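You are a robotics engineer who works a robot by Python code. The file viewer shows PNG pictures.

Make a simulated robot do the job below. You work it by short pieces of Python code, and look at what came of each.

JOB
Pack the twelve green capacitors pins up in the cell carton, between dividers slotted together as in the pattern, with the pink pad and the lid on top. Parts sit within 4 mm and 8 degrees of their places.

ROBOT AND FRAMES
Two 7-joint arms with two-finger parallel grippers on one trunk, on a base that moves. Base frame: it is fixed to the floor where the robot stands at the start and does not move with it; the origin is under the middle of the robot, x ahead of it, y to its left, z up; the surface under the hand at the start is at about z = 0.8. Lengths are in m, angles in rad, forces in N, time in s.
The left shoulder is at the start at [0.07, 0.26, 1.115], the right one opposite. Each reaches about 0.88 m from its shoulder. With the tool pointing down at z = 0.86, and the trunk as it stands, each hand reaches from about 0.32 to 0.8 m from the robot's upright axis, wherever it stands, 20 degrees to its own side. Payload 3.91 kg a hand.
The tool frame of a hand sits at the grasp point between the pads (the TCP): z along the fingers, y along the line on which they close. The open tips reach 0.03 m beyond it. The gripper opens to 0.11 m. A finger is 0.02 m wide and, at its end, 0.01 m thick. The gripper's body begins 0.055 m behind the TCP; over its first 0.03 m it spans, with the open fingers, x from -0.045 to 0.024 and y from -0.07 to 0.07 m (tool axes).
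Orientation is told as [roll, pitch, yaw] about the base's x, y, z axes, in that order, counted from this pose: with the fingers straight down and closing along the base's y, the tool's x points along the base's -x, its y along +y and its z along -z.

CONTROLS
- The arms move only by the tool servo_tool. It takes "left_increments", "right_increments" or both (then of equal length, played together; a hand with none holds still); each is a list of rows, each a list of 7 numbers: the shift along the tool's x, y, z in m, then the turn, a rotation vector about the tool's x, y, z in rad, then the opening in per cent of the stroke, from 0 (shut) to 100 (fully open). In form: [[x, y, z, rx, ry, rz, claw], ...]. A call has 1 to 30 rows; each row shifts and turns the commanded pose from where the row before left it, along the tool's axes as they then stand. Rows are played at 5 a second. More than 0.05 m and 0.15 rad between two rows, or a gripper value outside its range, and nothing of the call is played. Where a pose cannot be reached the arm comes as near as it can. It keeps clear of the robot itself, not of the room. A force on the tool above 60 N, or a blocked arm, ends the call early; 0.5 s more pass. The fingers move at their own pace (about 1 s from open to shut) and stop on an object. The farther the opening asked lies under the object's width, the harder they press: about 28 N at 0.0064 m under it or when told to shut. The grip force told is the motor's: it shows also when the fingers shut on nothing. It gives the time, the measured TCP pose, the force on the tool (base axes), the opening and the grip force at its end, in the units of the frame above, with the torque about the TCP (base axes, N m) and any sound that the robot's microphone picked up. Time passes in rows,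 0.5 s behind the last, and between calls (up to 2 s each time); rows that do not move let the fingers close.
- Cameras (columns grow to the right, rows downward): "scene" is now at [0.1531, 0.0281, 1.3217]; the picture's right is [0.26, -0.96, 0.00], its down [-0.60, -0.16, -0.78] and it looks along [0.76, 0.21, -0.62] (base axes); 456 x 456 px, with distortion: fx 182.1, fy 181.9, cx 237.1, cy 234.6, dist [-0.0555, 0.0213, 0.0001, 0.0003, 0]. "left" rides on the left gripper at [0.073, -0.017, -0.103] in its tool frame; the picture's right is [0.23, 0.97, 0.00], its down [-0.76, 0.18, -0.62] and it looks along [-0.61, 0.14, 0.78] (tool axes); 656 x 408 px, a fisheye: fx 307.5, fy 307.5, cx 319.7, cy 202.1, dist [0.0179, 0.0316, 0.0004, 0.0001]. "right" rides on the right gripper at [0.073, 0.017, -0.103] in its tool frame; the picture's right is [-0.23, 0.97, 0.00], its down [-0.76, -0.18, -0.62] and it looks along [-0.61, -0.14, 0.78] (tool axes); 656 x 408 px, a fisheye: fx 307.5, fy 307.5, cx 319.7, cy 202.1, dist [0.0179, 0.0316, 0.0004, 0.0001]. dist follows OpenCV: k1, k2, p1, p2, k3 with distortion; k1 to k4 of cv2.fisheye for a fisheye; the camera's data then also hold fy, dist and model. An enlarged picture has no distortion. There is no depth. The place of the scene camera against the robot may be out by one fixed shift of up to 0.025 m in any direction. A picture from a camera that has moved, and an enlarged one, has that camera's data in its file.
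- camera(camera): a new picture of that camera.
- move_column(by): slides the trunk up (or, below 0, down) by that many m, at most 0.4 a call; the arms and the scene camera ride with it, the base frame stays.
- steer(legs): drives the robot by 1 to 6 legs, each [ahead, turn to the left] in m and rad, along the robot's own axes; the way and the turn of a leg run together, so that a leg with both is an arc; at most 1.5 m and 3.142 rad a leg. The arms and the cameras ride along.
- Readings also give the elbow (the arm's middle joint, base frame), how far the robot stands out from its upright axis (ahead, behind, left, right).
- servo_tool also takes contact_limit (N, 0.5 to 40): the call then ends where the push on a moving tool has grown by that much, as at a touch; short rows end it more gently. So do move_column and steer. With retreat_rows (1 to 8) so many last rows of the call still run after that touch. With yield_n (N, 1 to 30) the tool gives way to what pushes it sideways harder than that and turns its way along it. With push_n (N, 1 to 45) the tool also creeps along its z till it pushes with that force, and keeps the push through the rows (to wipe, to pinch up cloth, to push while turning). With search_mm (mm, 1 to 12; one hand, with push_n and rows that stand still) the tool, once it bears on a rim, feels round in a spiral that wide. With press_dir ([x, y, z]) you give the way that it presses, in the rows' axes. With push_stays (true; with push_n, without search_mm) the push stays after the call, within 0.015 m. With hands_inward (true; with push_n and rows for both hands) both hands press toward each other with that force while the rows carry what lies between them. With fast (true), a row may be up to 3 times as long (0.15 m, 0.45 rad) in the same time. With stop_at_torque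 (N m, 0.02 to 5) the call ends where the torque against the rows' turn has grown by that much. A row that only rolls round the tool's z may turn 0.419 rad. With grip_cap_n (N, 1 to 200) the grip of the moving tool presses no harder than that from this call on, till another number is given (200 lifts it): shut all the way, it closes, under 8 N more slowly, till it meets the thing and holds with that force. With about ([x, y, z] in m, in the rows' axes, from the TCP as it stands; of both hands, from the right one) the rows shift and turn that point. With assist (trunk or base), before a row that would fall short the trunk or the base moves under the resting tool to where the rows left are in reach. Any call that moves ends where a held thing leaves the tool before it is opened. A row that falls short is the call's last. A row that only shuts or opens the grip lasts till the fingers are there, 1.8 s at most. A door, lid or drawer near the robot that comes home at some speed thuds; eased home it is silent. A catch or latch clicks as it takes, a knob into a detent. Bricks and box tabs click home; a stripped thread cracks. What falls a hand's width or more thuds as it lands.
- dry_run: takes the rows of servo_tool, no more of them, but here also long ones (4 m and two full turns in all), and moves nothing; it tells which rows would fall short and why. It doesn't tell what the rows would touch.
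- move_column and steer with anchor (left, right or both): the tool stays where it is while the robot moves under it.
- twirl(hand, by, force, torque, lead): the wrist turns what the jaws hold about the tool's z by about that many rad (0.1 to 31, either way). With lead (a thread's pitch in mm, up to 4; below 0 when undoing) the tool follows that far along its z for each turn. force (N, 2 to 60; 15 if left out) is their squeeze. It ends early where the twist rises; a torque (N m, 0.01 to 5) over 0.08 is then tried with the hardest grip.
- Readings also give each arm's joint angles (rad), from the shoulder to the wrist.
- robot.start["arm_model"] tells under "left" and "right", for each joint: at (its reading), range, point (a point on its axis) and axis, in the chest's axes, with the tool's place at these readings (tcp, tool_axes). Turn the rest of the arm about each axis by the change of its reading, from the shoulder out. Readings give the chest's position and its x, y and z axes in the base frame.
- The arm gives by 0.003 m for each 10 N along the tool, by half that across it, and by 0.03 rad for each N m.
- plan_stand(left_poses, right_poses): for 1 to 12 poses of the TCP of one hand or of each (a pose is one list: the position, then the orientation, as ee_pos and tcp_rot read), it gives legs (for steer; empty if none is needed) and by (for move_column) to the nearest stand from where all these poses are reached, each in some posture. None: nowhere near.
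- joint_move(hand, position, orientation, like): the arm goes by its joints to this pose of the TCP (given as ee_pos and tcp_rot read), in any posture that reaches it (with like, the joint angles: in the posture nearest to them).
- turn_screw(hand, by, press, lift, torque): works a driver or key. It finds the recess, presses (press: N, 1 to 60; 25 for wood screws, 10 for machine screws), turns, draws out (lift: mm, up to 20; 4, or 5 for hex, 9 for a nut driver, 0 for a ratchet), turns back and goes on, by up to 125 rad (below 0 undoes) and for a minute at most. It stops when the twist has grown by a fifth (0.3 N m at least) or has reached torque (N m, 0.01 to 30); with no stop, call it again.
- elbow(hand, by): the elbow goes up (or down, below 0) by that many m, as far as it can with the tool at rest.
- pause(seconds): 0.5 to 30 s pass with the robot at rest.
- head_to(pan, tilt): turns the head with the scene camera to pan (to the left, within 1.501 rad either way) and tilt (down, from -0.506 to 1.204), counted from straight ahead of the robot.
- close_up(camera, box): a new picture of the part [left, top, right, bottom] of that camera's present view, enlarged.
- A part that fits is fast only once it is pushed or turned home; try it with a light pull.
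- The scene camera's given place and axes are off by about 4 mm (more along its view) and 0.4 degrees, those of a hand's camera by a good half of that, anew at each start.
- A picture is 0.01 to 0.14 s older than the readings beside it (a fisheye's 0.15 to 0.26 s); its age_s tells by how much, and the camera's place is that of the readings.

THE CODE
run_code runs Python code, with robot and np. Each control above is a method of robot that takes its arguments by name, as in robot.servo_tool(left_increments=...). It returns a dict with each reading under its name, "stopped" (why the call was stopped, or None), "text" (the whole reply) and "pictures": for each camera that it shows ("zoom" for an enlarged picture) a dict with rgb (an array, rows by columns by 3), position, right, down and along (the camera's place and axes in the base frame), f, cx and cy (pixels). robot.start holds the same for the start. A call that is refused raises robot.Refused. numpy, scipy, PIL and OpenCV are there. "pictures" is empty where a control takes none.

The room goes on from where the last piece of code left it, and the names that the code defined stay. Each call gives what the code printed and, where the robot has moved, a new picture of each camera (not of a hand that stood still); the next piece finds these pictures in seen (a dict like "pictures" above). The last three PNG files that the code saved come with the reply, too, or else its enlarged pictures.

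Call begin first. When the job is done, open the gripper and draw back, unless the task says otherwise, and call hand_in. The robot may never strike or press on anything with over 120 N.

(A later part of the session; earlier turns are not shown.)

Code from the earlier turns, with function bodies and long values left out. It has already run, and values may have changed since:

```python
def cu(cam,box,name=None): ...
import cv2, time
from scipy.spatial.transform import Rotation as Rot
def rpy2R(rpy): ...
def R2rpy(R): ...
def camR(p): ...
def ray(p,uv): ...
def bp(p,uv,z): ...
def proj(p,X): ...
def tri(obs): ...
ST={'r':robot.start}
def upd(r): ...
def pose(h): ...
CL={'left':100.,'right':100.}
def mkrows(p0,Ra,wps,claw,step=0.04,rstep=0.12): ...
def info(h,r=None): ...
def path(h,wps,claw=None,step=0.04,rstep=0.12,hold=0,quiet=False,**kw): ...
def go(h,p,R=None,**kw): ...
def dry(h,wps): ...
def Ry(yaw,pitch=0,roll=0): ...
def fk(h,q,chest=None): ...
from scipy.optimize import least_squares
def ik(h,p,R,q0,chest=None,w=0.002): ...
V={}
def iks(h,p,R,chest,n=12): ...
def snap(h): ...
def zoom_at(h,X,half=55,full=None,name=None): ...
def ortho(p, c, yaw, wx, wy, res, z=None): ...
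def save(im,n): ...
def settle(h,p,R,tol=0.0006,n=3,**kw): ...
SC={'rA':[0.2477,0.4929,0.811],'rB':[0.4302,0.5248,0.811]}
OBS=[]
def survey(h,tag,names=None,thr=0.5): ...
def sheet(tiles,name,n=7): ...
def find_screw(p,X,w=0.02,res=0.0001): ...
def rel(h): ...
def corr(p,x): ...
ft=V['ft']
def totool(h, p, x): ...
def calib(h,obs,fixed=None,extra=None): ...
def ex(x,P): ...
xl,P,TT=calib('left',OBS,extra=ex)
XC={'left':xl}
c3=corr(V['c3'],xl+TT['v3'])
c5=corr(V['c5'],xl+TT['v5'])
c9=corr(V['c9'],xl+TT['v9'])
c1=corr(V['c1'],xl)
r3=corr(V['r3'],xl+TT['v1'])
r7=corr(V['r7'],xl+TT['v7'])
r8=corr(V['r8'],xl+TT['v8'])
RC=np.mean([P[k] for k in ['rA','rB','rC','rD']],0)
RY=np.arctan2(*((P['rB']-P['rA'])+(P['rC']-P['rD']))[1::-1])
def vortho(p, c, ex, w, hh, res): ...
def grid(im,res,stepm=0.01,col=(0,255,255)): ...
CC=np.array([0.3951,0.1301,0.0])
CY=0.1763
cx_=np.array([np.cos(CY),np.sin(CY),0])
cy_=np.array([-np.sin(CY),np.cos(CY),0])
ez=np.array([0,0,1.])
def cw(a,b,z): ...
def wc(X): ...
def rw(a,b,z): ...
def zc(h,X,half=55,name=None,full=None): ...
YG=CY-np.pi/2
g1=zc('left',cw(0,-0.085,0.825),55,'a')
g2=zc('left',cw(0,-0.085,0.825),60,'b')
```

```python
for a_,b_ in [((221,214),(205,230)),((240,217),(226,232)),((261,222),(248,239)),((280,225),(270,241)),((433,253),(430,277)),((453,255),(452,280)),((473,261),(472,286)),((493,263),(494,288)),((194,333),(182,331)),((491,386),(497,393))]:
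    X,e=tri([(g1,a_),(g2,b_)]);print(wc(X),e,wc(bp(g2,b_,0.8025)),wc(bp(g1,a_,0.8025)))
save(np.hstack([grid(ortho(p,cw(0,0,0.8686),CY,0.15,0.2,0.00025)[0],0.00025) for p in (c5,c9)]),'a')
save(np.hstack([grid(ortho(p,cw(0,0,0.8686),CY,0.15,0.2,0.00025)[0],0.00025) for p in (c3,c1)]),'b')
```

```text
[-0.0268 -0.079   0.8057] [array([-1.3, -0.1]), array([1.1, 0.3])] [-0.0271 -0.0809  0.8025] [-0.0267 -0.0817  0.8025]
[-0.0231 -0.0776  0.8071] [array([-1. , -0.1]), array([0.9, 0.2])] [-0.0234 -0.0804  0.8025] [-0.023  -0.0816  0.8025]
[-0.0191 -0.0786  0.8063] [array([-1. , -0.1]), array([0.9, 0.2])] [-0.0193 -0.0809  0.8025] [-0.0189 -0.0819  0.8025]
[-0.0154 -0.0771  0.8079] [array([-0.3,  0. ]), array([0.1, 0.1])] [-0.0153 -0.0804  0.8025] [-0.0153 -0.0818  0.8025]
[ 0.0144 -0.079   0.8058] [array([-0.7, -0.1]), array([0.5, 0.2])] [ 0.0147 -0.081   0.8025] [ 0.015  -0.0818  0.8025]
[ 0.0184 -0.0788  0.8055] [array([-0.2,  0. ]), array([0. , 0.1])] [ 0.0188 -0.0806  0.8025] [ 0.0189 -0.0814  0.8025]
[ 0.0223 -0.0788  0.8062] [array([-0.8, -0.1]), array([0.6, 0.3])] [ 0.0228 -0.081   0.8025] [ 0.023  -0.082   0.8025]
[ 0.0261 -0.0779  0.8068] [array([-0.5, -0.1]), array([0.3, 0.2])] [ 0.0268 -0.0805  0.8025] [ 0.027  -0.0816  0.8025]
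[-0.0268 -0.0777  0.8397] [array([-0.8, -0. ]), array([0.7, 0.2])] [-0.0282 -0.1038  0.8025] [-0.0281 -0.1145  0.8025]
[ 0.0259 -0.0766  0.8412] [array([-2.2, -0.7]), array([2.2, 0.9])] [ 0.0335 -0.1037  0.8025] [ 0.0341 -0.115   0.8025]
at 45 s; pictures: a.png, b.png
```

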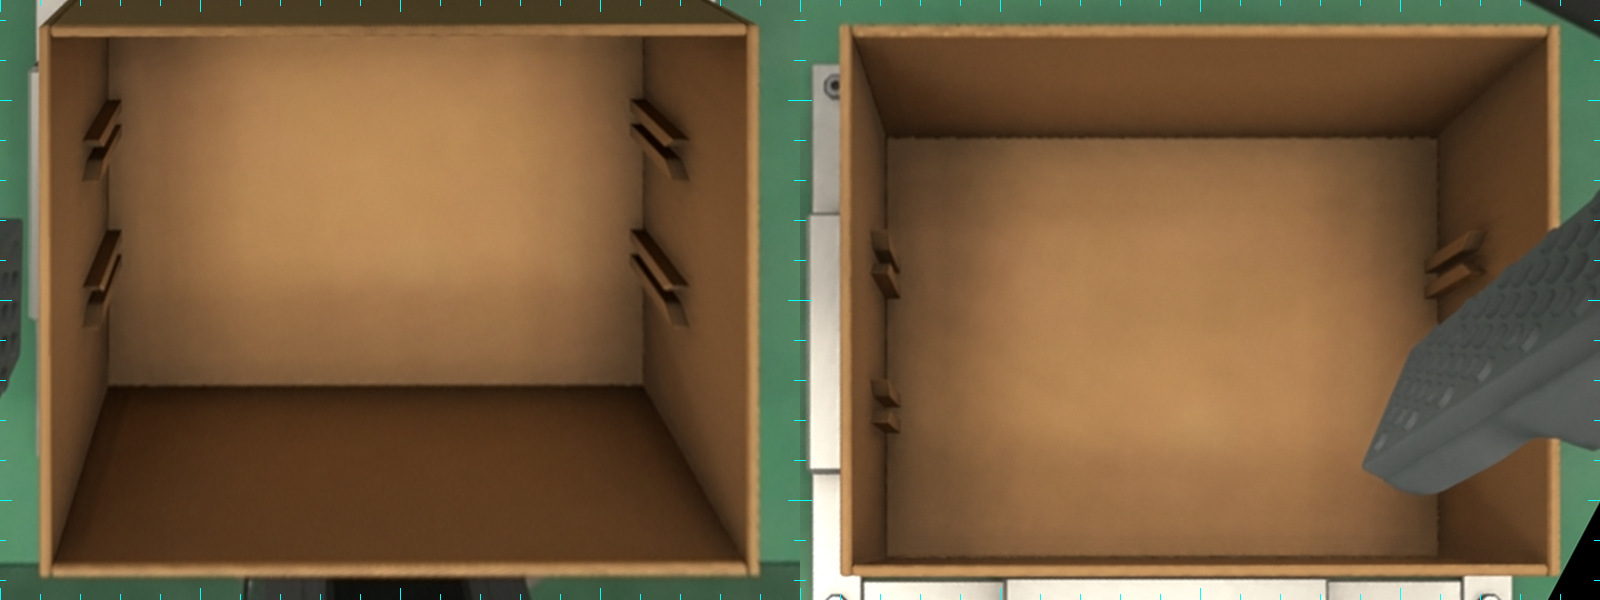

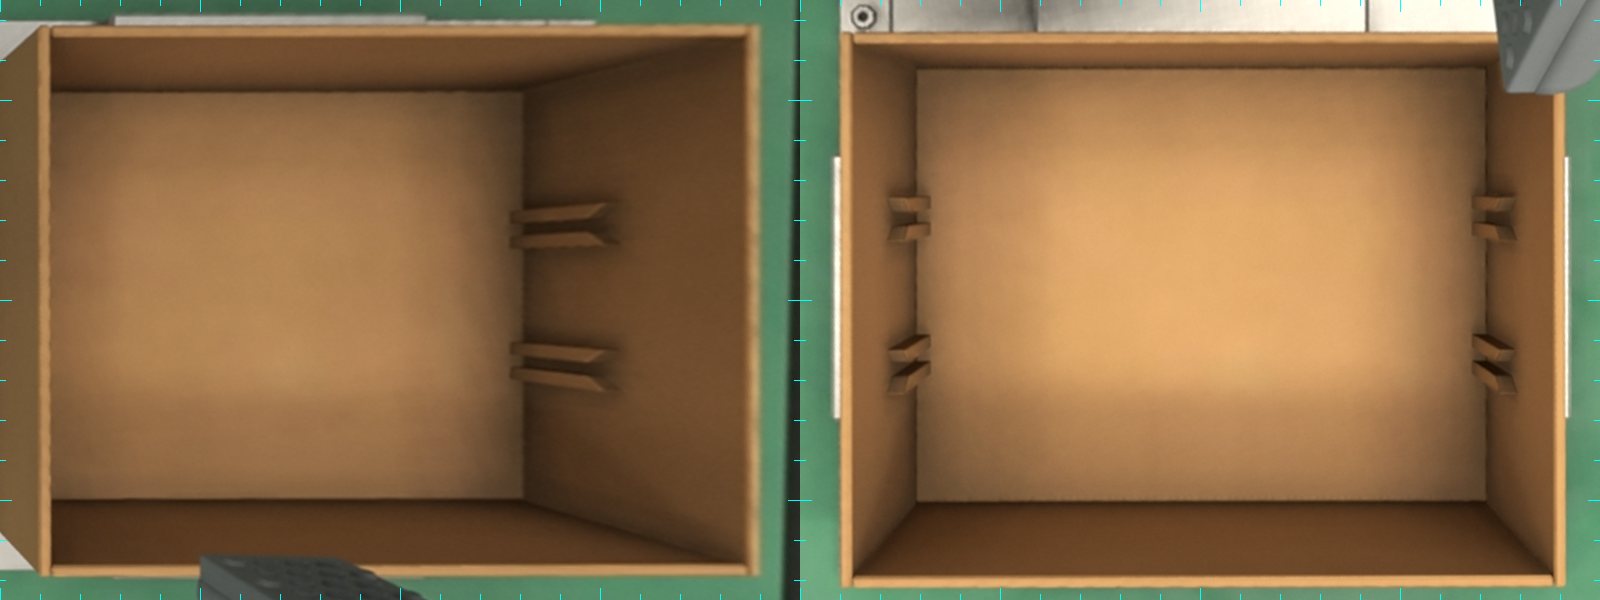

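```python
def raw(h,rows,**kw): return upd(robot.servo_tool(**{h+'_increments':[[float(x) for x in r] for r in rows]},**kw))
for d in [0,0,0.001,0.001,0.001,0,-0.001,-0.001,-0.001,0,0.01,-0.01,0]:
    r=raw('left',[[d,0,0,0,0,0,100],[0,0,0,0,0,0,100]])
    p=snap('left');a,B=pose('left')
    print(d,wc(a),r['left_tcp_rot'],wc(np.array(p['position'])-B@np.array([0.073,-0.017,-0.103])),r['left_wrist_force'],r['t'])
```

```text
0 [-0.0001  0.003   0.9572] [-0.003, -0.005, -1.391] [-0.0001  0.0015  0.9581] [0.6, -0.2, -0.8] 45.7
0 [-0.      0.0033  0.9572] [-0.003, -0.005, -1.391] [-0.0001  0.0019  0.9581] [0.1, -0.4, -0.1] 46.2
0.001 [-0.0001  0.0035  0.9572] [-0.003, -0.005, -1.391] [-0.0001  0.002   0.9581] [0.3, -0.4, 0.0] 46.7
0.001 [-0.0003  0.0029  0.9594] [-0.003, -0.005, -1.391] [-0.0005  0.0035  0.9583] [0.1, -0.6, -0.5] 47.2
0.001 [0.0005 0.0043 0.9603] [-0.003, -0.005, -1.391] [-0.0006  0.0034  0.9605] [0.5, 0.1, -0.3] 47.9
0 [0.0007 0.0041 0.9601] [-0.003, -0.005, -1.391] [-0.0005  0.0033  0.9603] [0.1, 0.5, 0.0] 48.4
-0.001 [0.0007 0.0019 0.9589] [-0.003, -0.005, -1.391] [0.0004 0.0033 0.9596] [0.1, -0.5, 0.3] 48.9
-0.001 [0.0012 0.0021 0.9596] [-0.003, -0.005, -1.391] [0.0015 0.0012 0.9592] [-0.1, 0.6, 0.2] 49.6
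-0.001 [-0.0001  0.0017  0.9605] [-0.003, -0.005, -1.391] [-0.0002  0.0011  0.9607] [-0.2, 0.7, 0.3] 50.1
0 [-0.0001  0.0017  0.9605] [-0.003, -0.005, -1.391] [-0.0002  0.0011  0.9607] [-0.2, -0.3, -0.3] 50.6
0.01 [0.0001 0.011  0.9596] [-0.003, -0.005, -1.391] [-0.0005  0.0106  0.9601] [-0.1, 0.3, 0.7] 51.3
-0.01 [0.001  0.0004 0.9598] [-0.005, -0.003, -1.391] [0.0007 0.0008 0.9612] [0.3, -1.2, 0.6] 51.9
0 [0.001  0.0005 0.9598] [-0.003, -0.005, -1.391] [0.0008 0.0006 0.9615] [0.4, -0.6, -0.5] 52.4
at 52 s; pictures: scene
```

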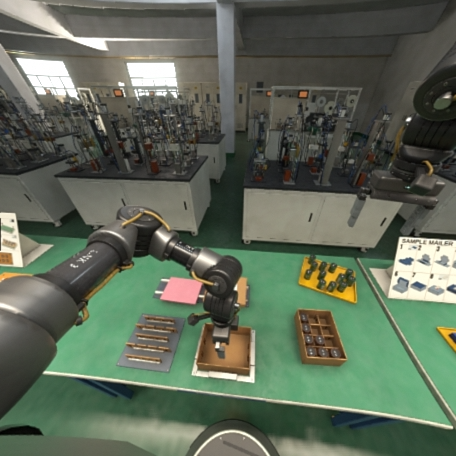

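```python
CMD={}
def skew(v): return np.array([[0,-v[2],v[1]],[v[2],0,-v[0]],[-v[1],v[0],0]])
def reset(h):
    p,R=pose(h);CMD[h]=dict(p=p,R=R,P=np.diag([0.0011**2]*3+[0.003**2]*3),lp=p.copy(),lR=R.copy())
def kupd(h,force=False):
    c=CMD[h];p,R=pose(h)
    up=force or np.linalg.norm(p-c['lp'])>0.0025; ur=force or np.linalg.norm(Rot.from_matrix(R@c['lR'].T).as_rotvec())>0.0025
    y=np.r_[p-c['p'],Rot.from_matrix(R@c['R'].T).as_rotvec()]
    if np.linalg.norm(y[:3])>0.006 or np.linalg.norm(y[3:])>0.025:
        print('big residual',y);reset(h);return
    N=np.diag([(0.0011 if up else 1)**2]*3+[(0.0035 if ur else 1)**2]*3)
    K=c['P']@np.linalg.inv(c['P']+N);d=K@y;c['P']=(np.eye(6)-K)@c['P']
    c['p']=c['p']+d[:3];c['R']=Rot.from_rotvec(d[3:]).as_matrix()@c['R']
    if up:c['lp']=p.copy()
    if ur:c['lR']=R.copy()
def cpose(h): return CMD[h]['p'].copy(),CMD[h]['R'].copy()
def rollout(p,R,rows):
    out=[(p.copy(),R.copy())]
    for r in rows:
        p=p+R@np.array(r[:3]);R=R@Rot.from_rotvec(r[3:6]).as_matrix();out.append((p,R))
    return out
def after(h,rows,r,free=True):
    c=CMD[h];tr=rollout(c['p'],c['R'],rows);Q=np.zeros((6,6))
    if r['stopped'] or (h+' hand out of reach') in r['text']:
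        if not r['stopped']: print([l for l in r['text'].split('\n') if 'out of reach' in l]);reset(h);return
        pm,Rm=pose(h);best=None
        for (a,A),(b,B) in zip(tr[:-1],tr[1:]):
            rv=Rot.from_matrix(B@A.T).as_rotvec()
            for s in np.linspace(0,1,21):
                p=a+(b-a)*s;R=Rot.from_rotvec(rv*s).as_matrix()@A
                e=np.sum((p-pm)**2)+0.1*np.sum(Rot.from_matrix(R@Rm.T).as_rotvec()**2)
                if best is None or e<best[0]: best=(e,p,R,np.r_[b-a,rv])
        _,p,R,v=best
        if np.linalg.norm(v[:3])>1e-6: u=v[:3]/np.linalg.norm(v[:3]);Q[:3,:3]+=np.outer(u,u)*0.0012**2
        if np.linalg.norm(v[3:])>1e-3: u=v[3:]/np.linalg.norm(v[3:]);Q[3:,3:]+=np.outer(u,u)*0.004**2
        free=False
    else: p,R=tr[-1]
    d=p-c['p'];F=np.eye(6);F[:3,3:]=-skew(d)
    ang=np.linalg.norm(Rot.from_matrix(R@c['R'].T).as_rotvec())
    Q+=np.diag([0.0001**2+(0.002*np.linalg.norm(d))**2]*3+[0.0002**2+(0.001*ang)**2+(0.003*np.linalg.norm(d))**2]*3)
    c['P']=F@c['P']@F.T+Q;c['p']=p;c['R']=R
    if free: kupd(h)
def info(h,r=None):
    r=r or ST['r'];p,R=cpose(h);m=np.array(r[h+'_ee_pos']);F=np.array(r[h+'_wrist_force']);T=np.array(r[h+'_ft_torque'])
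    lc=lambda v:np.array([v@cx_,v@cy_,v[2]])
    print(h[0],'t',r.get('t'),'cmd',p,'c-frame',wc(p),'meas',wc(m),'rpy',np.array(r[h+'_tcp_rot']),'Fc',lc(F).round(1),'Tc',lc(T).round(2),'w',r[h+'_width'],'g',r[h+'_grasp_force'],('STOP '+r['stopped']) if r['stopped'] else '',[l for l in r['text'].split('\n') if 'sound' in l or 'heard' in l or 'microph' in l] or '')
def path(h,wps,claw=None,step=0.04,rstep=0.12,hold=2,quiet=False,free=True,**kw):
    if claw is None: claw=CL[h]
    CL[h]=claw
    p,R=cpose(h)
    wps=[(w[0],R if w[1] is None else w[1]) for w in wps]
    rows=mkrows(p,R,wps,claw,step,rstep)+[[0,0,0,0,0,0,claw]]*hold
    for i in range(0,len(rows),30):
        r=upd(robot.servo_tool(**{h+'_increments':rows[i:i+30]},**kw))
        after(h,rows[i:i+30],r,free and i+30>=len(rows))
        if r['stopped']: break
    if not quiet or r['stopped']: info(h,r)
    return r
def grip(h,claw,n=3,**kw):
    CL[h]=claw;r=upd(robot.servo_tool(**{h+'_increments':[[0,0,0,0,0,0,claw]]*n},**kw));info(h,r);return r
def rel_move(h,d,**kw):
    p,R=cpose(h);return go(h,p+np.array(d),R,**kw)
def dry(h,wps):
    p,R=cpose(h)
    rows=mkrows(p,R,wps,CL[h],0.1,0.3)
    r=robot.dry_run(**{h+'_increments':rows[:30]}); print(r['text']); return r
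reset('left');reset('right')
go('left',rw(0.036,0,0.95),Ry(YG),claw=20)
go('left',rw(0.036,0,0.90),Ry(YG))
go('left',rw(0.036,0,0.878),Ry(YG))
z1=cu('left',[240,20,420,240],'a')
```

```text
l t 54.9 cmd [0.3893 0.4243 0.9497] c-frame [0.0459 0.2906 0.9497] meas [0.0462 0.2909 0.9496] rpy [-0.004  0.    -1.392] Fc [-0.2 -0.2  0.5] Tc [-0.   -0.02 -0.01] w 0.0218 g 0.0  
l t 56.0 cmd [0.3898 0.4242 0.8996] c-frame [0.0464 0.2905 0.8996] meas [0.0473 0.2907 0.8988] rpy [ 0.004  0.004 -1.393] Fc [-0.7 -0.8  0. ] Tc [0.   0.01 0.03] w 0.0218 g 0.1  
l t 56.6 cmd [0.3896 0.4238 0.878 ] c-frame [0.0461 0.2901 0.878 ] meas [0.0468 0.2897 0.8778] rpy [ 0.002  0.002 -1.393] Fc [ 0.7 -0.5 -0.2] Tc [0.04 0.   0.  ] w 0.0218 g 0.1
at 57 s; pictures: scene, left, a.png
```

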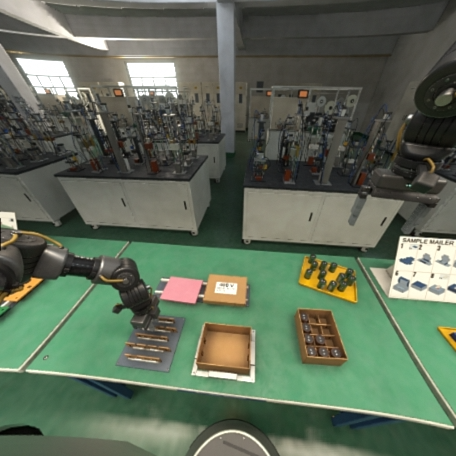

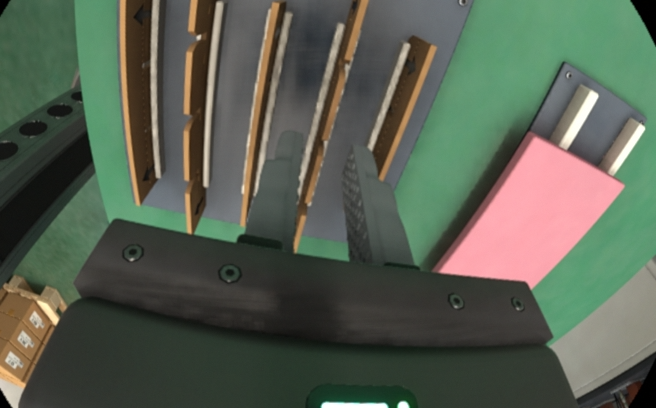

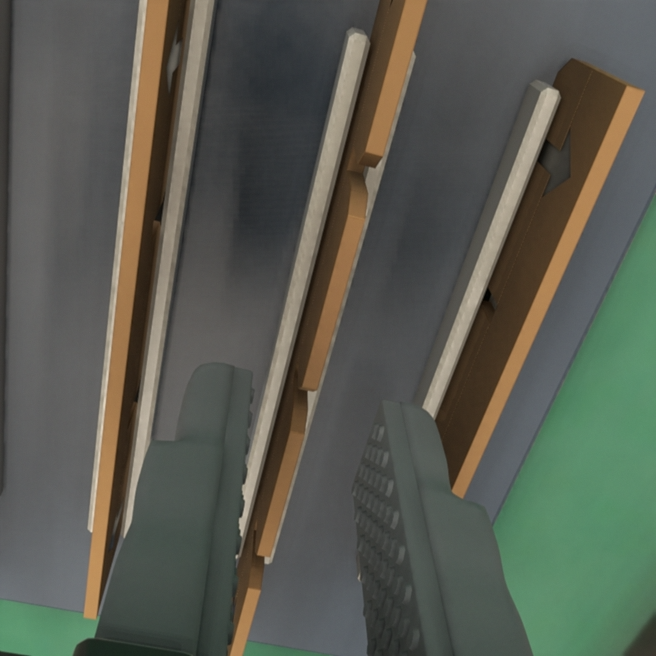

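```python
q=totool('left',z1,xl)
print(bp(q,[(414,10),(373,154),(357,217),(308,388),(298,433),(264,556)],0.038))
def tortho(h,p,z,wx,wy,res,c=(0,0)):
    return grid(ortho(totool(h,p,XC[h]),[c[0],c[1],z],0,wx,wy,res)[0],res)
save(tortho('left',z1,0.038,0.18,0.12,0.0002),'a')
```

```text
[[ 0.0657 -0.0002  0.038 ]
 [ 0.0464 -0.0004  0.038 ]
 [ 0.0367 -0.0002  0.038 ]
 [ 0.0049 -0.0006  0.038 ]
 [-0.005  -0.0002  0.038 ]
 [-0.0368 -0.0003  0.038 ]]
at 57 s; pictures: a.png
```

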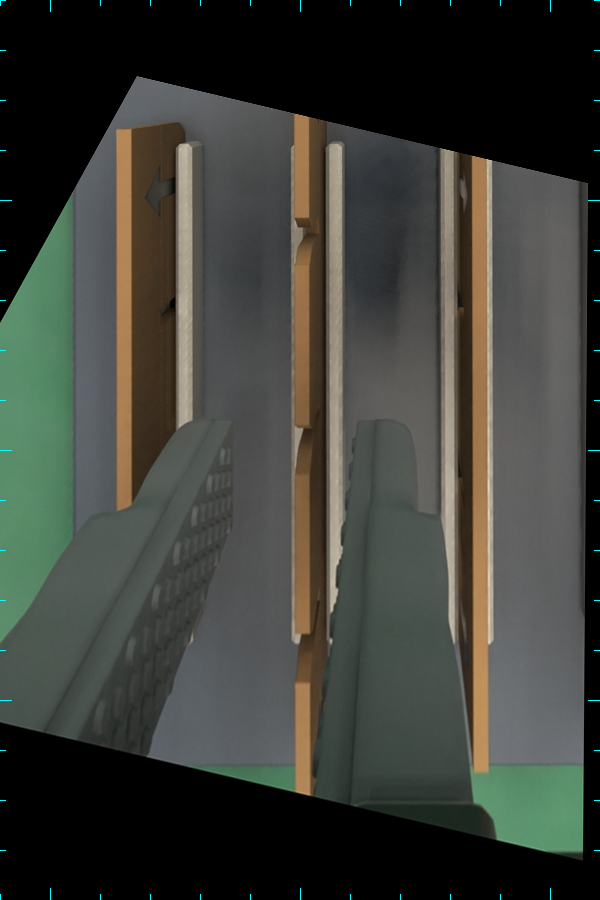

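```python
go('left',rw(0.036,0,0.853),Ry(YG),step=0.01,contact_limit=5)
grip('left',0,n=5)
r=rel_move('left',[0,0,0.025],step=0.005,contact_limit=8)
if not r['stopped']: rel_move('left',[0,0,0.08],step=0.02)
z1=cu('left',[240,0,420,240],'a')
```

```text
l t 58.1 cmd [0.3892 0.4242 0.8531] c-frame [0.0458 0.2906 0.8531] meas [0.0459 0.2916 0.8531] rpy [ 0.004  0.004 -1.393] Fc [-0.7 -0.6  0.6] Tc [ 0.01 -0.01  0.01] w 0.0218 g 0.1  
l t 59.5 cmd [0.3892 0.4242 0.8531] c-frame [0.0458 0.2906 0.8531] meas [0.0459 0.2916 0.853 ] rpy [ 0.004  0.002 -1.393] Fc [-0.7  0.4  0.5] Tc [ 0.01 -0.   -0.04] w 0.0023 g 28.4  
l t 61.4 cmd [0.3889 0.4245 0.8783] c-frame [0.0455 0.2909 0.8783] meas [0.0442 0.2922 0.8792] rpy [ 0.004  0.002 -1.393] Fc [-0.1  0.  -0.3] Tc [0.   0.02 0.02] w 0.0023 g 28.2  
l t 62.8 cmd [0.3888 0.4244 0.9586] c-frame [0.0454 0.2908 0.9586] meas [0.0449 0.2904 0.9598] rpy [ 0.002  0.004 -1.393] Fc [1.1 0.5 0. ] Tc [-0.02 -0.01 -0.02] w 0.0023 g 28.8
at 63 s; pictures: scene, left, a.png
```

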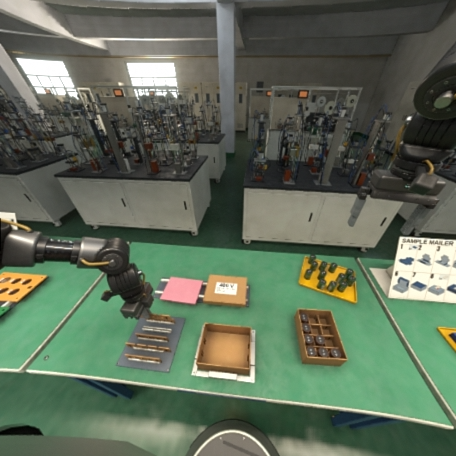

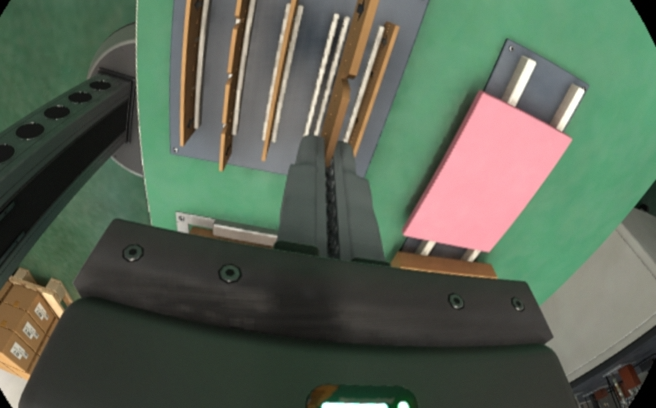

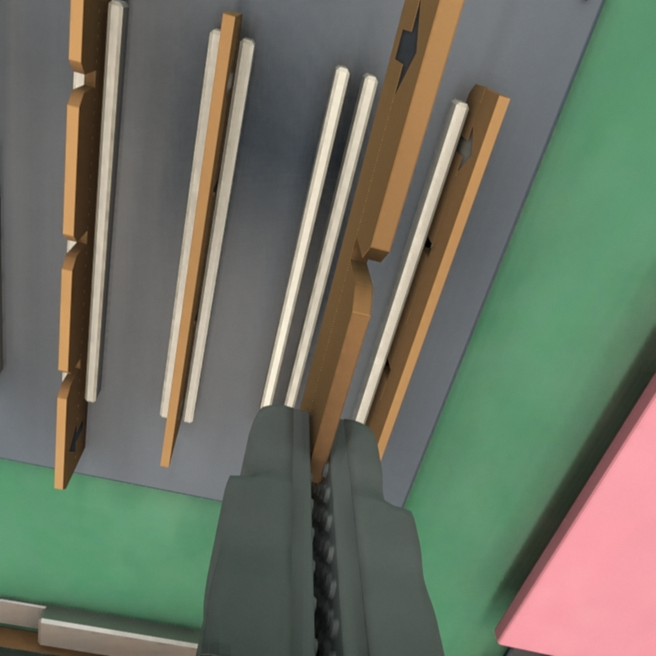

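```python
go('left',cw(0.021,0,0.955),Ry(YG-0.26),step=0.03)
go('left',cw(0.021,0,0.94),Ry(YG-0.26))
go('left',cw(0.021,0,0.926),Ry(YG-0.26))
r=go('left',cw(0.021,0,0.902),Ry(YG-0.26),step=0.004,contact_limit=3)
z1=cu('left',[240,0,420,240],'a');cu('scene',[185,310,265,390],'b');
```

```text
l t 65.6 cmd [0.4149 0.134  0.9555] c-frame [0.0201 0.0003 0.9555] meas [0.0188 0.0009 0.9558] rpy [ 0.006 -0.006 -1.655] Fc [ 0.7 -0.3 -0.3] Tc [-0.02  0.   -0.04] w 0.0023 g 28.0  
l t 66.5 cmd [0.4155 0.1335 0.9403] c-frame [ 0.0207 -0.0003  0.9403] meas [ 0.02   -0.0011  0.941 ] rpy [ 0.    -0.001 -1.656] Fc [-0.2  0.1  0.5] Tc [0.04 0.   0.  ] w 0.0023 g 28.0  
l t 67.2 cmd [0.4156 0.1335 0.9263] c-frame [ 0.0208 -0.0003  0.9263] meas [ 0.0202 -0.0014  0.9273] rpy [ 0.    -0.001 -1.656] Fc [-0.5 -0.4 -0.1] Tc [-0.    0.05  0.01] w 0.0023 g 27.8  
l t 69.3 cmd [0.4159 0.1337 0.9021] c-frame [ 0.0211 -0.0001  0.9021] meas [ 0.0213 -0.0007  0.9026] rpy [ 0.    -0.001 -1.656] Fc [-0.1  0.   1.1] Tc [-0.02  0.02  0.02] w 0.0023 g 27.2
at 69 s; pictures: scene, left, a.png, b.png
```

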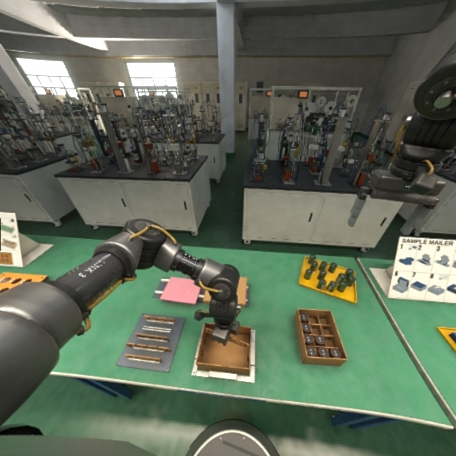

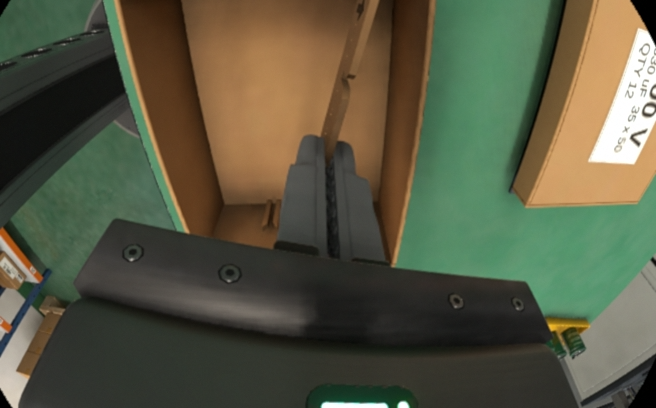

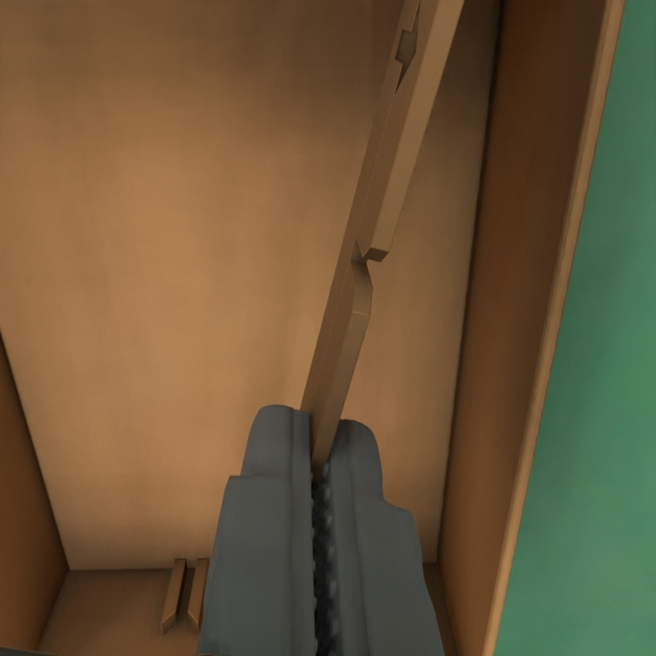

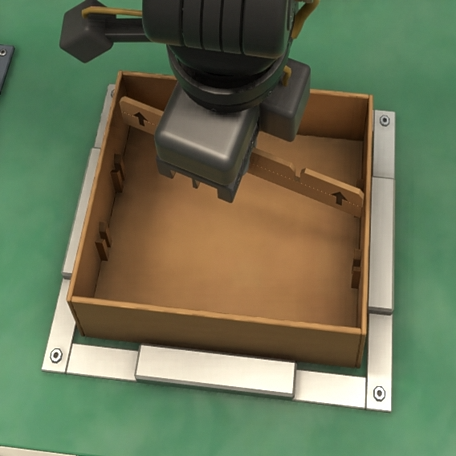

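```python
def feel(h,s=1.0):
    r=upd(robot.pause(seconds=s));info(h,r);F=np.array(r[h+'_wrist_force']);T=np.array(r[h+'_ft_torque'])
    return np.array([F@cx_,F@cy_,F[2]]),np.array([T@cx_,T@cy_,T[2]])
feel('left')
r=go('left',cw(0.021,0,0.902),Ry(YG),rstep=0.03,contact_limit=4,free=False)
feel('left')
cu('scene',[185,310,265,390],'b');
```

```text
l t 70.3 cmd [0.4159 0.1337 0.9021] c-frame [ 0.0211 -0.0001  0.9021] meas [ 0.0214 -0.001   0.9023] rpy [ 0.    -0.001 -1.656] Fc [ 0.1 -0.   0. ] Tc [-0.02  0.   -0.03] w 0.0023 g 27.8  
l t 72.6 cmd [0.4158 0.1338 0.902 ] c-frame [0.021 0.    0.902] meas [ 0.0214 -0.0011  0.9027] rpy [-0.003 -0.003 -1.396] Fc [ 0.7  0.3 -0.4] Tc [ 0.02 -0.01  0.  ] w 0.0023 g 28.2  
l t 73.6 cmd [0.4158 0.1338 0.902 ] c-frame [0.021 0.    0.902] meas [ 0.0214 -0.0011  0.9026] rpy [-0.003 -0.001 -1.398] Fc [0.6 0.6 0.2] Tc [ 0.02 -0.    0.  ] w 0.0023 g 27.8
at 74 s; pictures: scene, left, b.png
```

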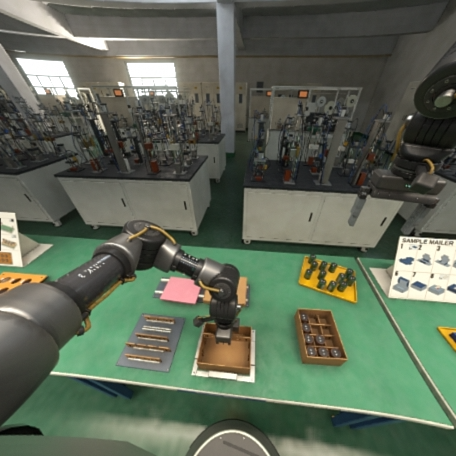

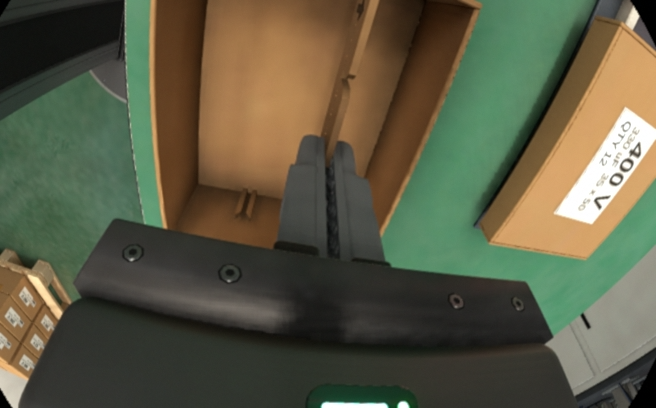

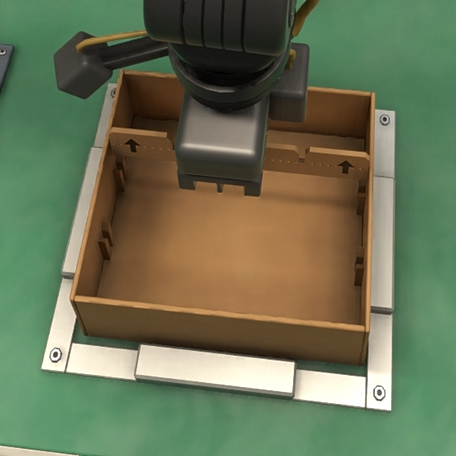

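```python
r=go('left',cw(0.021,0,0.875),Ry(YG),step=0.003,contact_limit=4,free=False)
feel('left')
cu('scene',[185,310,265,390],'b');
```

```text
l t 76.0 cmd [0.4158 0.1338 0.875 ] c-frame [0.021 0.    0.875] meas [ 0.0202 -0.0008  0.8758] rpy [-0.003 -0.001 -1.398] Fc [ 1.  -0.7  0. ] Tc [-0.02  0.01  0.01] w 0.0023 g 28.2  
l t 77.0 cmd [0.4158 0.1338 0.875 ] c-frame [0.021 0.    0.875] meas [ 0.0203 -0.0007  0.8759] rpy [-0.003 -0.001 -1.398] Fc [ 0.1 -0.6 -0.3] Tc [ 0.01 -0.   -0.02] w 0.0023 g 27.8
at 77 s; pictures: scene, left, b.png
```

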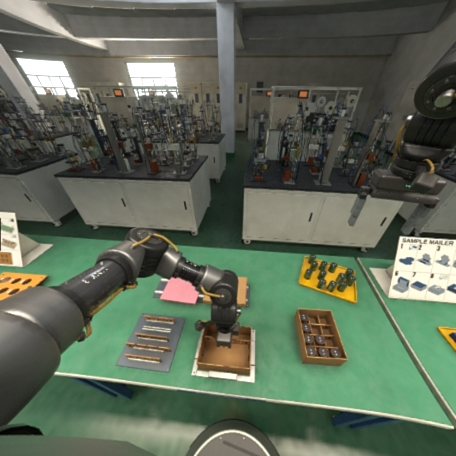

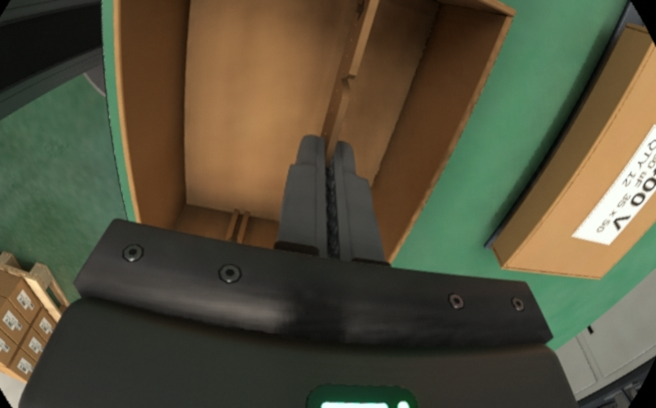

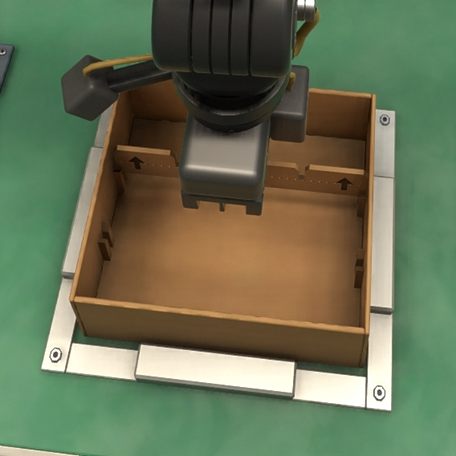

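```python
r=go('left',cw(0.021,0,0.848),Ry(YG),step=0.002,contact_limit=4,free=False)
feel('left')
if cpose('left')[0][2]<0.856:
    grip('left',16,n=4)
    go('left',cw(0.021,0,0.90),Ry(YG),step=0.015)
    go('left',cw(0.0,0.03,0.96),Ry(YG),claw=60)
cu('left',[180,0,460,240],'a');cu('scene',[185,310,265,390],'b');
```

```text
l t 80.4 cmd [0.4158 0.1338 0.8518] c-frame [0.021  0.     0.8518] meas [ 0.0221 -0.0004  0.8518] rpy [-0.006  0.001 -1.396] Fc [-0.6 -0.2  0.5] Tc [0.05 0.02 0.04] w 0.0023 g 28.0 STOP stopped in row 15 (left hand): the force on the tool changed by as much as was asked; the commanded pose now lies on the row's line, as far along as the tool got 
l t 81.4 cmd [0.4158 0.1338 0.8518] c-frame [0.021  0.     0.8518] meas [ 0.022  -0.0005  0.8519] rpy [-0.004  0.001 -1.398] Fc [-0.4 -0.2  1.1] Tc [0.12 0.03 0.  ] w 0.0023 g 27.9  
l t 83.0 cmd [0.4158 0.1338 0.8518] c-frame [0.021  0.     0.8518] meas [ 0.0221 -0.0004  0.8517] rpy [-0.006  0.001 -1.398] Fc [-0.1 -0.1  0.2] Tc [-0.   -0.01  0.01] w 0.0172 g 0.1  
l t 84.4 cmd [0.4157 0.1338 0.9   ] c-frame [0.0209 0.     0.9   ] meas [ 0.0216 -0.0012  0.901 ] rpy [-0.006  0.001 -1.398] Fc [0.5 0.  0.2] Tc [ 0.    0.02 -0.03] w 0.0172 g 0.0  
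l t 85.5 cmd [0.39   0.1596 0.9601] c-frame [0.0002 0.03   0.9601] meas [0.0007 0.0298 0.9602] rpy [-0.004  0.    -1.396] Fc [0.5 0.6 0.5] Tc [0.01 0.02 0.03] w 0.0655 g 0.0
at 86 s; pictures: scene, left, a.png, b.png
```

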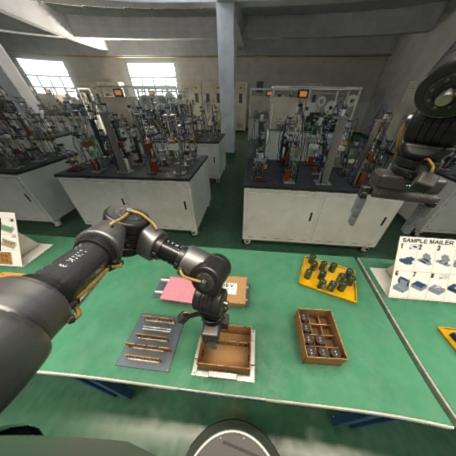

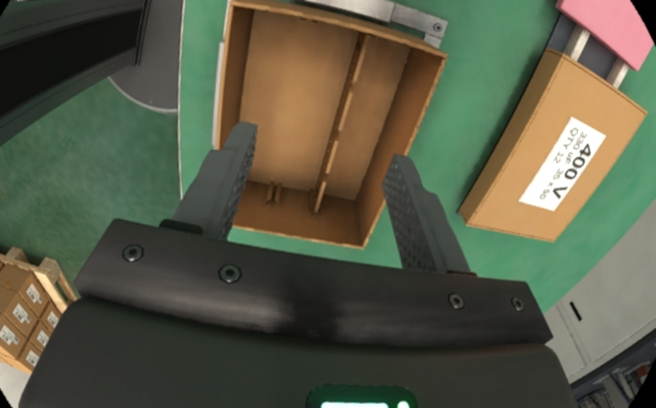

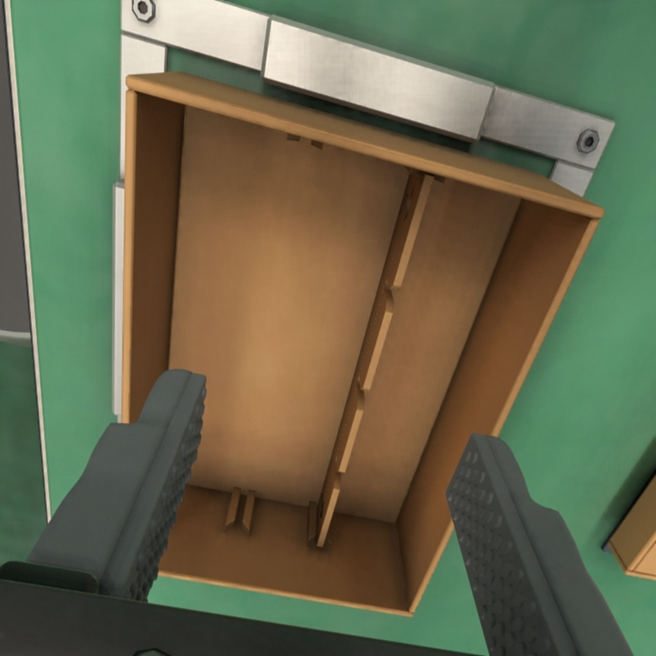

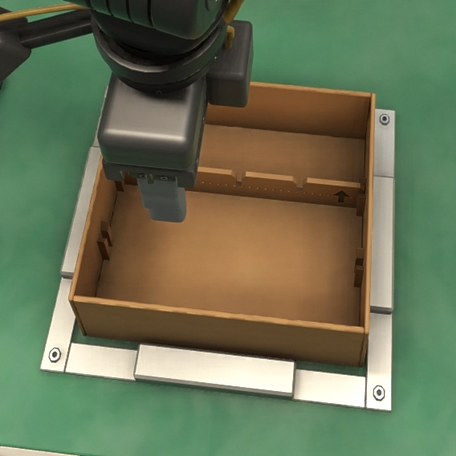

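```python
def hover_rack(a):
    go('left',rw(a,0,0.95),Ry(YG),claw=20,quiet=True)
    go('left',rw(a,0,0.90),Ry(YG),quiet=True)
    go('left',rw(a,0,0.878),Ry(YG))
    z1=cu('left',[240,20,420,240])
    save(tortho('left',z1,0.0395,0.18,0.12,0.0002),'a')
hover_rack(-0.036)
```

```text
l t 89.3 cmd [0.3182 0.4112 0.8782] c-frame [-0.0264  0.2902  0.8782] meas [-0.0267  0.2901  0.8787] rpy [-0.004  0.    -1.398] Fc [0.2 1.1 0.3] Tc [-0.01  0.02  0.01] w 0.0216 g 0.1
at 89 s; pictures: scene, left, a.png
```

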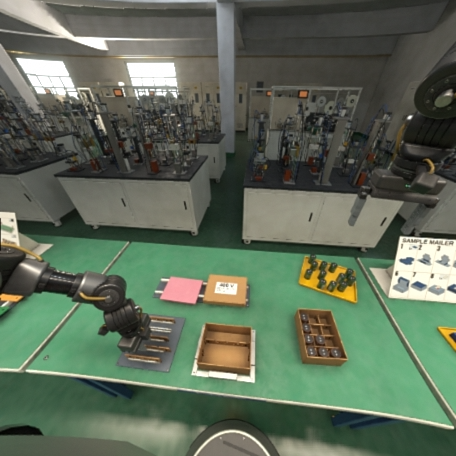

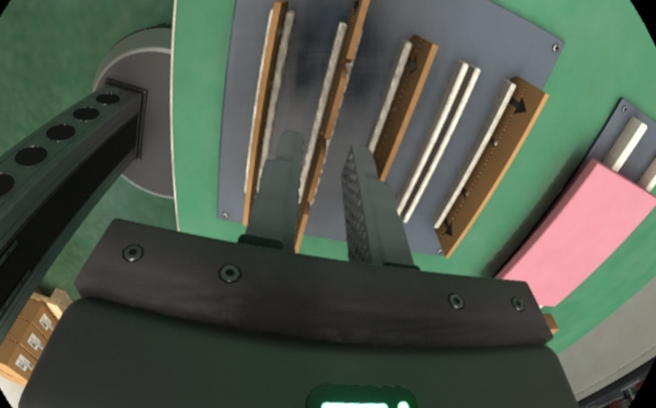

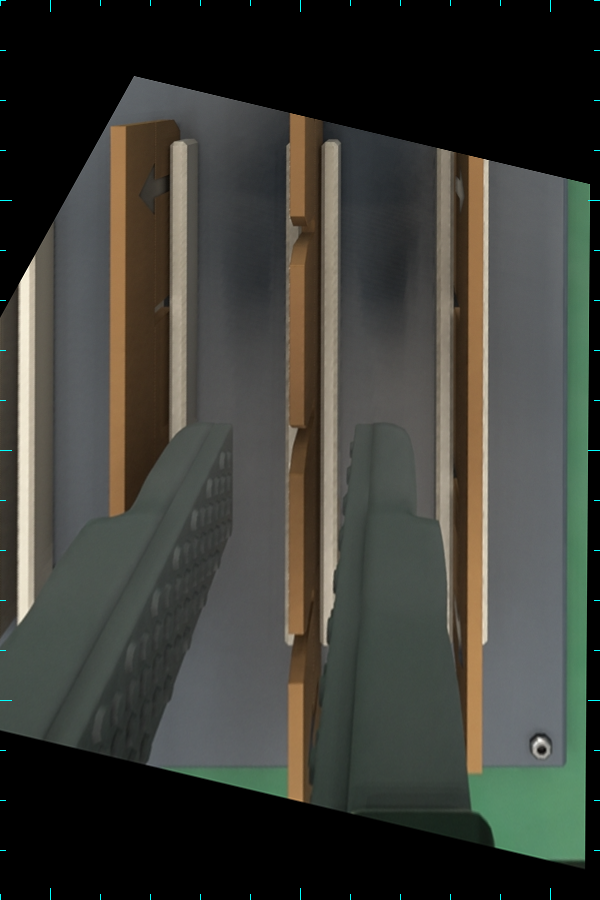

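```python
class Halt(Exception): pass
def chk(r):
    if r['stopped']: raise Halt(r['stopped'])
    return r
def pick_div(a):
    chk(go('left',rw(a,0,0.853),Ry(YG),step=0.01,contact_limit=5))
    r=grip('left',0,n=5)
    assert r['left_width']>0.0012
    chk(rel_move('left',[0,0,0.025],step=0.005,contact_limit=8))
    rel_move('left',[0,0,0.08],step=0.02)
def enter_div(a,b,yaw,dy):
    go('left',cw(a,b,0.955),Ry(yaw+dy),step=0.03,quiet=True)
    go('left',cw(a,b,0.94),Ry(yaw+dy),quiet=True)
    go('left',cw(a,b,0.926),Ry(yaw+dy))
    chk(go('left',cw(a,b,0.902),Ry(yaw+dy),step=0.004,contact_limit=3))
    chk(go('left',cw(a,b,0.902),Ry(yaw),rstep=0.03,contact_limit=4,free=False))
    return feel('left')
pick_div(-0.036)
F,T=enter_div(-0.021,0,YG,-0.26)
if abs(F[1])<2.5:
    chk(go('left',cw(-0.021,0,0.875),Ry(YG),step=0.003,contact_limit=4,free=False));feel('left')
cu('scene',[185,310,265,390],'b');
```

```text
l t 90.9 cmd [0.3184 0.4114 0.8527] c-frame [-0.0262  0.2904  0.8527] meas [-0.0259  0.291   0.8514] rpy [-0.002  0.    -1.398] Fc [ 0.  -0.4 -0.5] Tc [-0.01  0.02  0.01] w 0.0216 g 0.0  
l t 92.5 cmd [0.3184 0.4114 0.8527] c-frame [-0.0262  0.2904  0.8527] meas [-0.0257  0.2919  0.853 ] rpy [ 0.     0.    -1.398] Fc [ 2.5 -0.   0.4] Tc [-0.01 -0.1  -0.01] w 0.0024 g 28.2  
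l t 94.3 cmd [0.3183 0.4114 0.8778] c-frame [-0.0263  0.2904  0.8778] meas [-0.0269  0.2902  0.8784] rpy [-0.003  0.    -1.398] Fc [ 0.2  1.1 -0.6] Tc [-0.02 -0.03  0.02] w 0.0024 g 28.3  
l t 96.0 cmd [0.318  0.4115 0.9581] c-frame [-0.0266  0.2906  0.9581] meas [-0.0281  0.2915  0.9593] rpy [-0.003  0.002 -1.398] Fc [ 0.3  0.5 -0.3] Tc [ 0.04 -0.01  0.02] w 0.0024 g 27.7  
l t 100.1 cmd [0.3745 0.1266 0.926 ] c-frame [-0.0209  0.0001  0.926 ] meas [-0.0205  0.0006  0.9263] rpy [-0.005  0.001 -1.655] Fc [0.2 0.2 0. ] Tc [0.01 0.04 0.01] w 0.0024 g 28.1  
l t 102.1 cmd [0.3747 0.1259 0.9019] c-frame [-0.0208 -0.0006  0.9019] meas [-0.02   -0.0033  0.9012] rpy [-0.005  0.001 -1.655] Fc [ 0.  -0.4 -0.3] Tc [-0.   -0.02  0.03] w 0.0024 g 27.7  
l t 104.5 cmd [0.3744 0.1264 0.902 ] c-frame [-0.021 -0.     0.902] meas [-0.0216  0.0006  0.9012] rpy [ 0.003  0.001 -1.4  ] Fc [-0.3  0.2 -0.7] Tc [0.   0.01 0.01] w 0.0024 g 28.2  
l t 105.5 cmd [0.3744 0.1264 0.902 ] c-frame [-0.021 -0.     0.902] meas [-0.0217  0.0006  0.9012] rpy [ 0.003  0.001 -1.402] Fc [ 1.  -0.7  0.2] Tc [-0.03  0.02  0.02] w 0.0024 g 27.9  
l t 107.9 cmd [0.3744 0.1264 0.875 ] c-frame [-0.021 -0.     0.875] meas [-0.0228  0.0009  0.8748] rpy [ 0.003  0.003 -1.402] Fc [ 0.9  0.5 -1.1] Tc [ 0.02 -0.   -0.04] w 0.0024 g 27.5  
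l t 108.9 cmd [0.3744 0.1264 0.875 ] c-frame [-0.021 -0.     0.875] meas [-0.0225  0.0009  0.8749] rpy [ 0.003  0.003 -1.402] Fc [-0.5 -0.1 -1.1] Tc [0.   0.02 0.02] w 0.0024 g 28.4
at 109 s; pictures: scene, left, b.png
```

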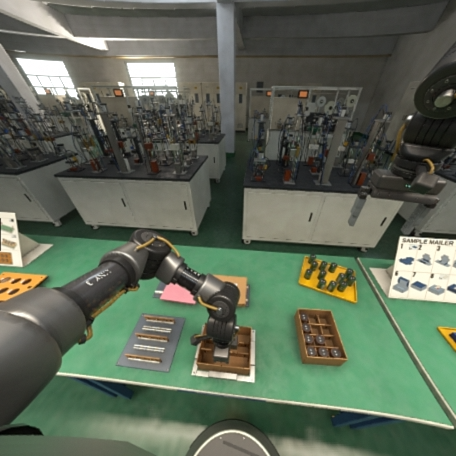

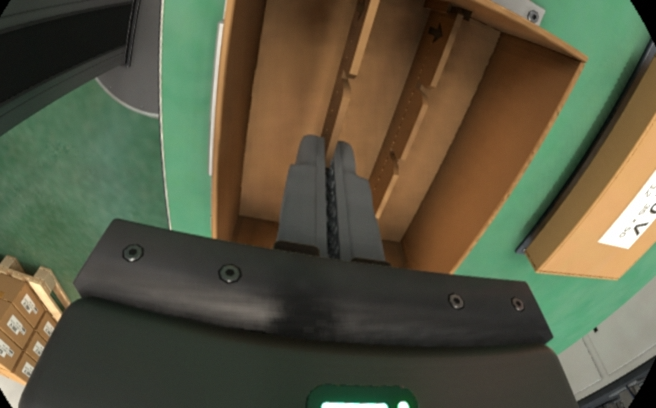

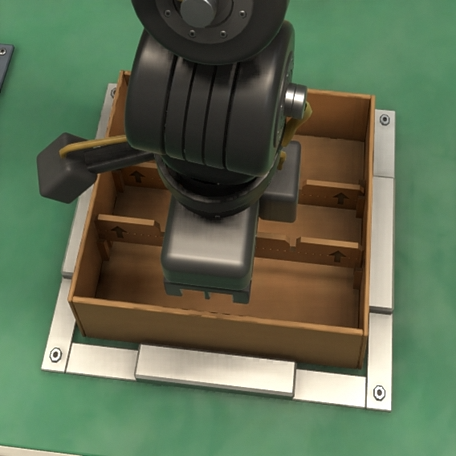

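```python
def seat(a,b,yaw):
    r=go('left',cw(a,b,0.848),Ry(yaw),step=0.002,contact_limit=4,free=False)
    feel('left',0.5)
    if cpose('left')[0][2]>0.8545: raise Halt('high')
    grip('left',16,n=4)
    go('left',cw(a,b,0.90),Ry(yaw),step=0.015,quiet=True)
    go('left',cw(a,b,0.96),Ry(yaw))
seat(-0.021,0,YG)
hover_rack(0.072)
cu('scene',[185,310,265,390],'b');
```

```text
l t 112.5 cmd [0.3744 0.1264 0.8498] c-frame [-0.021  -0.      0.8498] meas [-0.0215 -0.0017  0.8498] rpy [ 0.001  0.001 -1.402] Fc [-0.3  1.2  0.6] Tc [-0.09  0.04 -0.02] w 0.0024 g 28.3 STOP stopped in row 15 (left hand): the force on the tool changed by as much as was asked; the commanded pose now lies on the row's line, as far along as the tool got 
l t 113.0 cmd [0.3744 0.1264 0.8498] c-frame [-0.021  -0.      0.8498] meas [-0.0215 -0.0019  0.8498] rpy [ 0.003  0.001 -1.402] Fc [0.2 0.3 0.5] Tc [-0.04 -0.01  0.01] w 0.0024 g 28.1  
l t 114.1 cmd [0.3744 0.1264 0.8498] c-frame [-0.021  -0.      0.8498] meas [-0.0213 -0.0019  0.8496] rpy [ 0.001  0.001 -1.402] Fc [-0.5  0.1 -0.4] Tc [-0.04 -0.   -0.03] w 0.0174 g 0.0  
l t 116.5 cmd [0.3746 0.1265 0.9598] c-frame [-0.0208  0.0001  0.9598] meas [-0.0196  0.0004  0.9595] rpy [ 0.001  0.001 -1.402] Fc [ 0.4 -0.9 -0.2] Tc [0. 0. 0.] w 0.0174 g 0.0  
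l t 120.8 cmd [0.4252 0.4304 0.8784] c-frame [0.0823 0.2903 0.8784] meas [0.0836 0.2908 0.8796] rpy [ 0.001 -0.001 -1.402] Fc [0.2 0.1 0. ] Tc [-0.01 -0.03 -0.02] w 0.0222 g 0.2
at 121 s; pictures: scene, left, a.png, b.png
```

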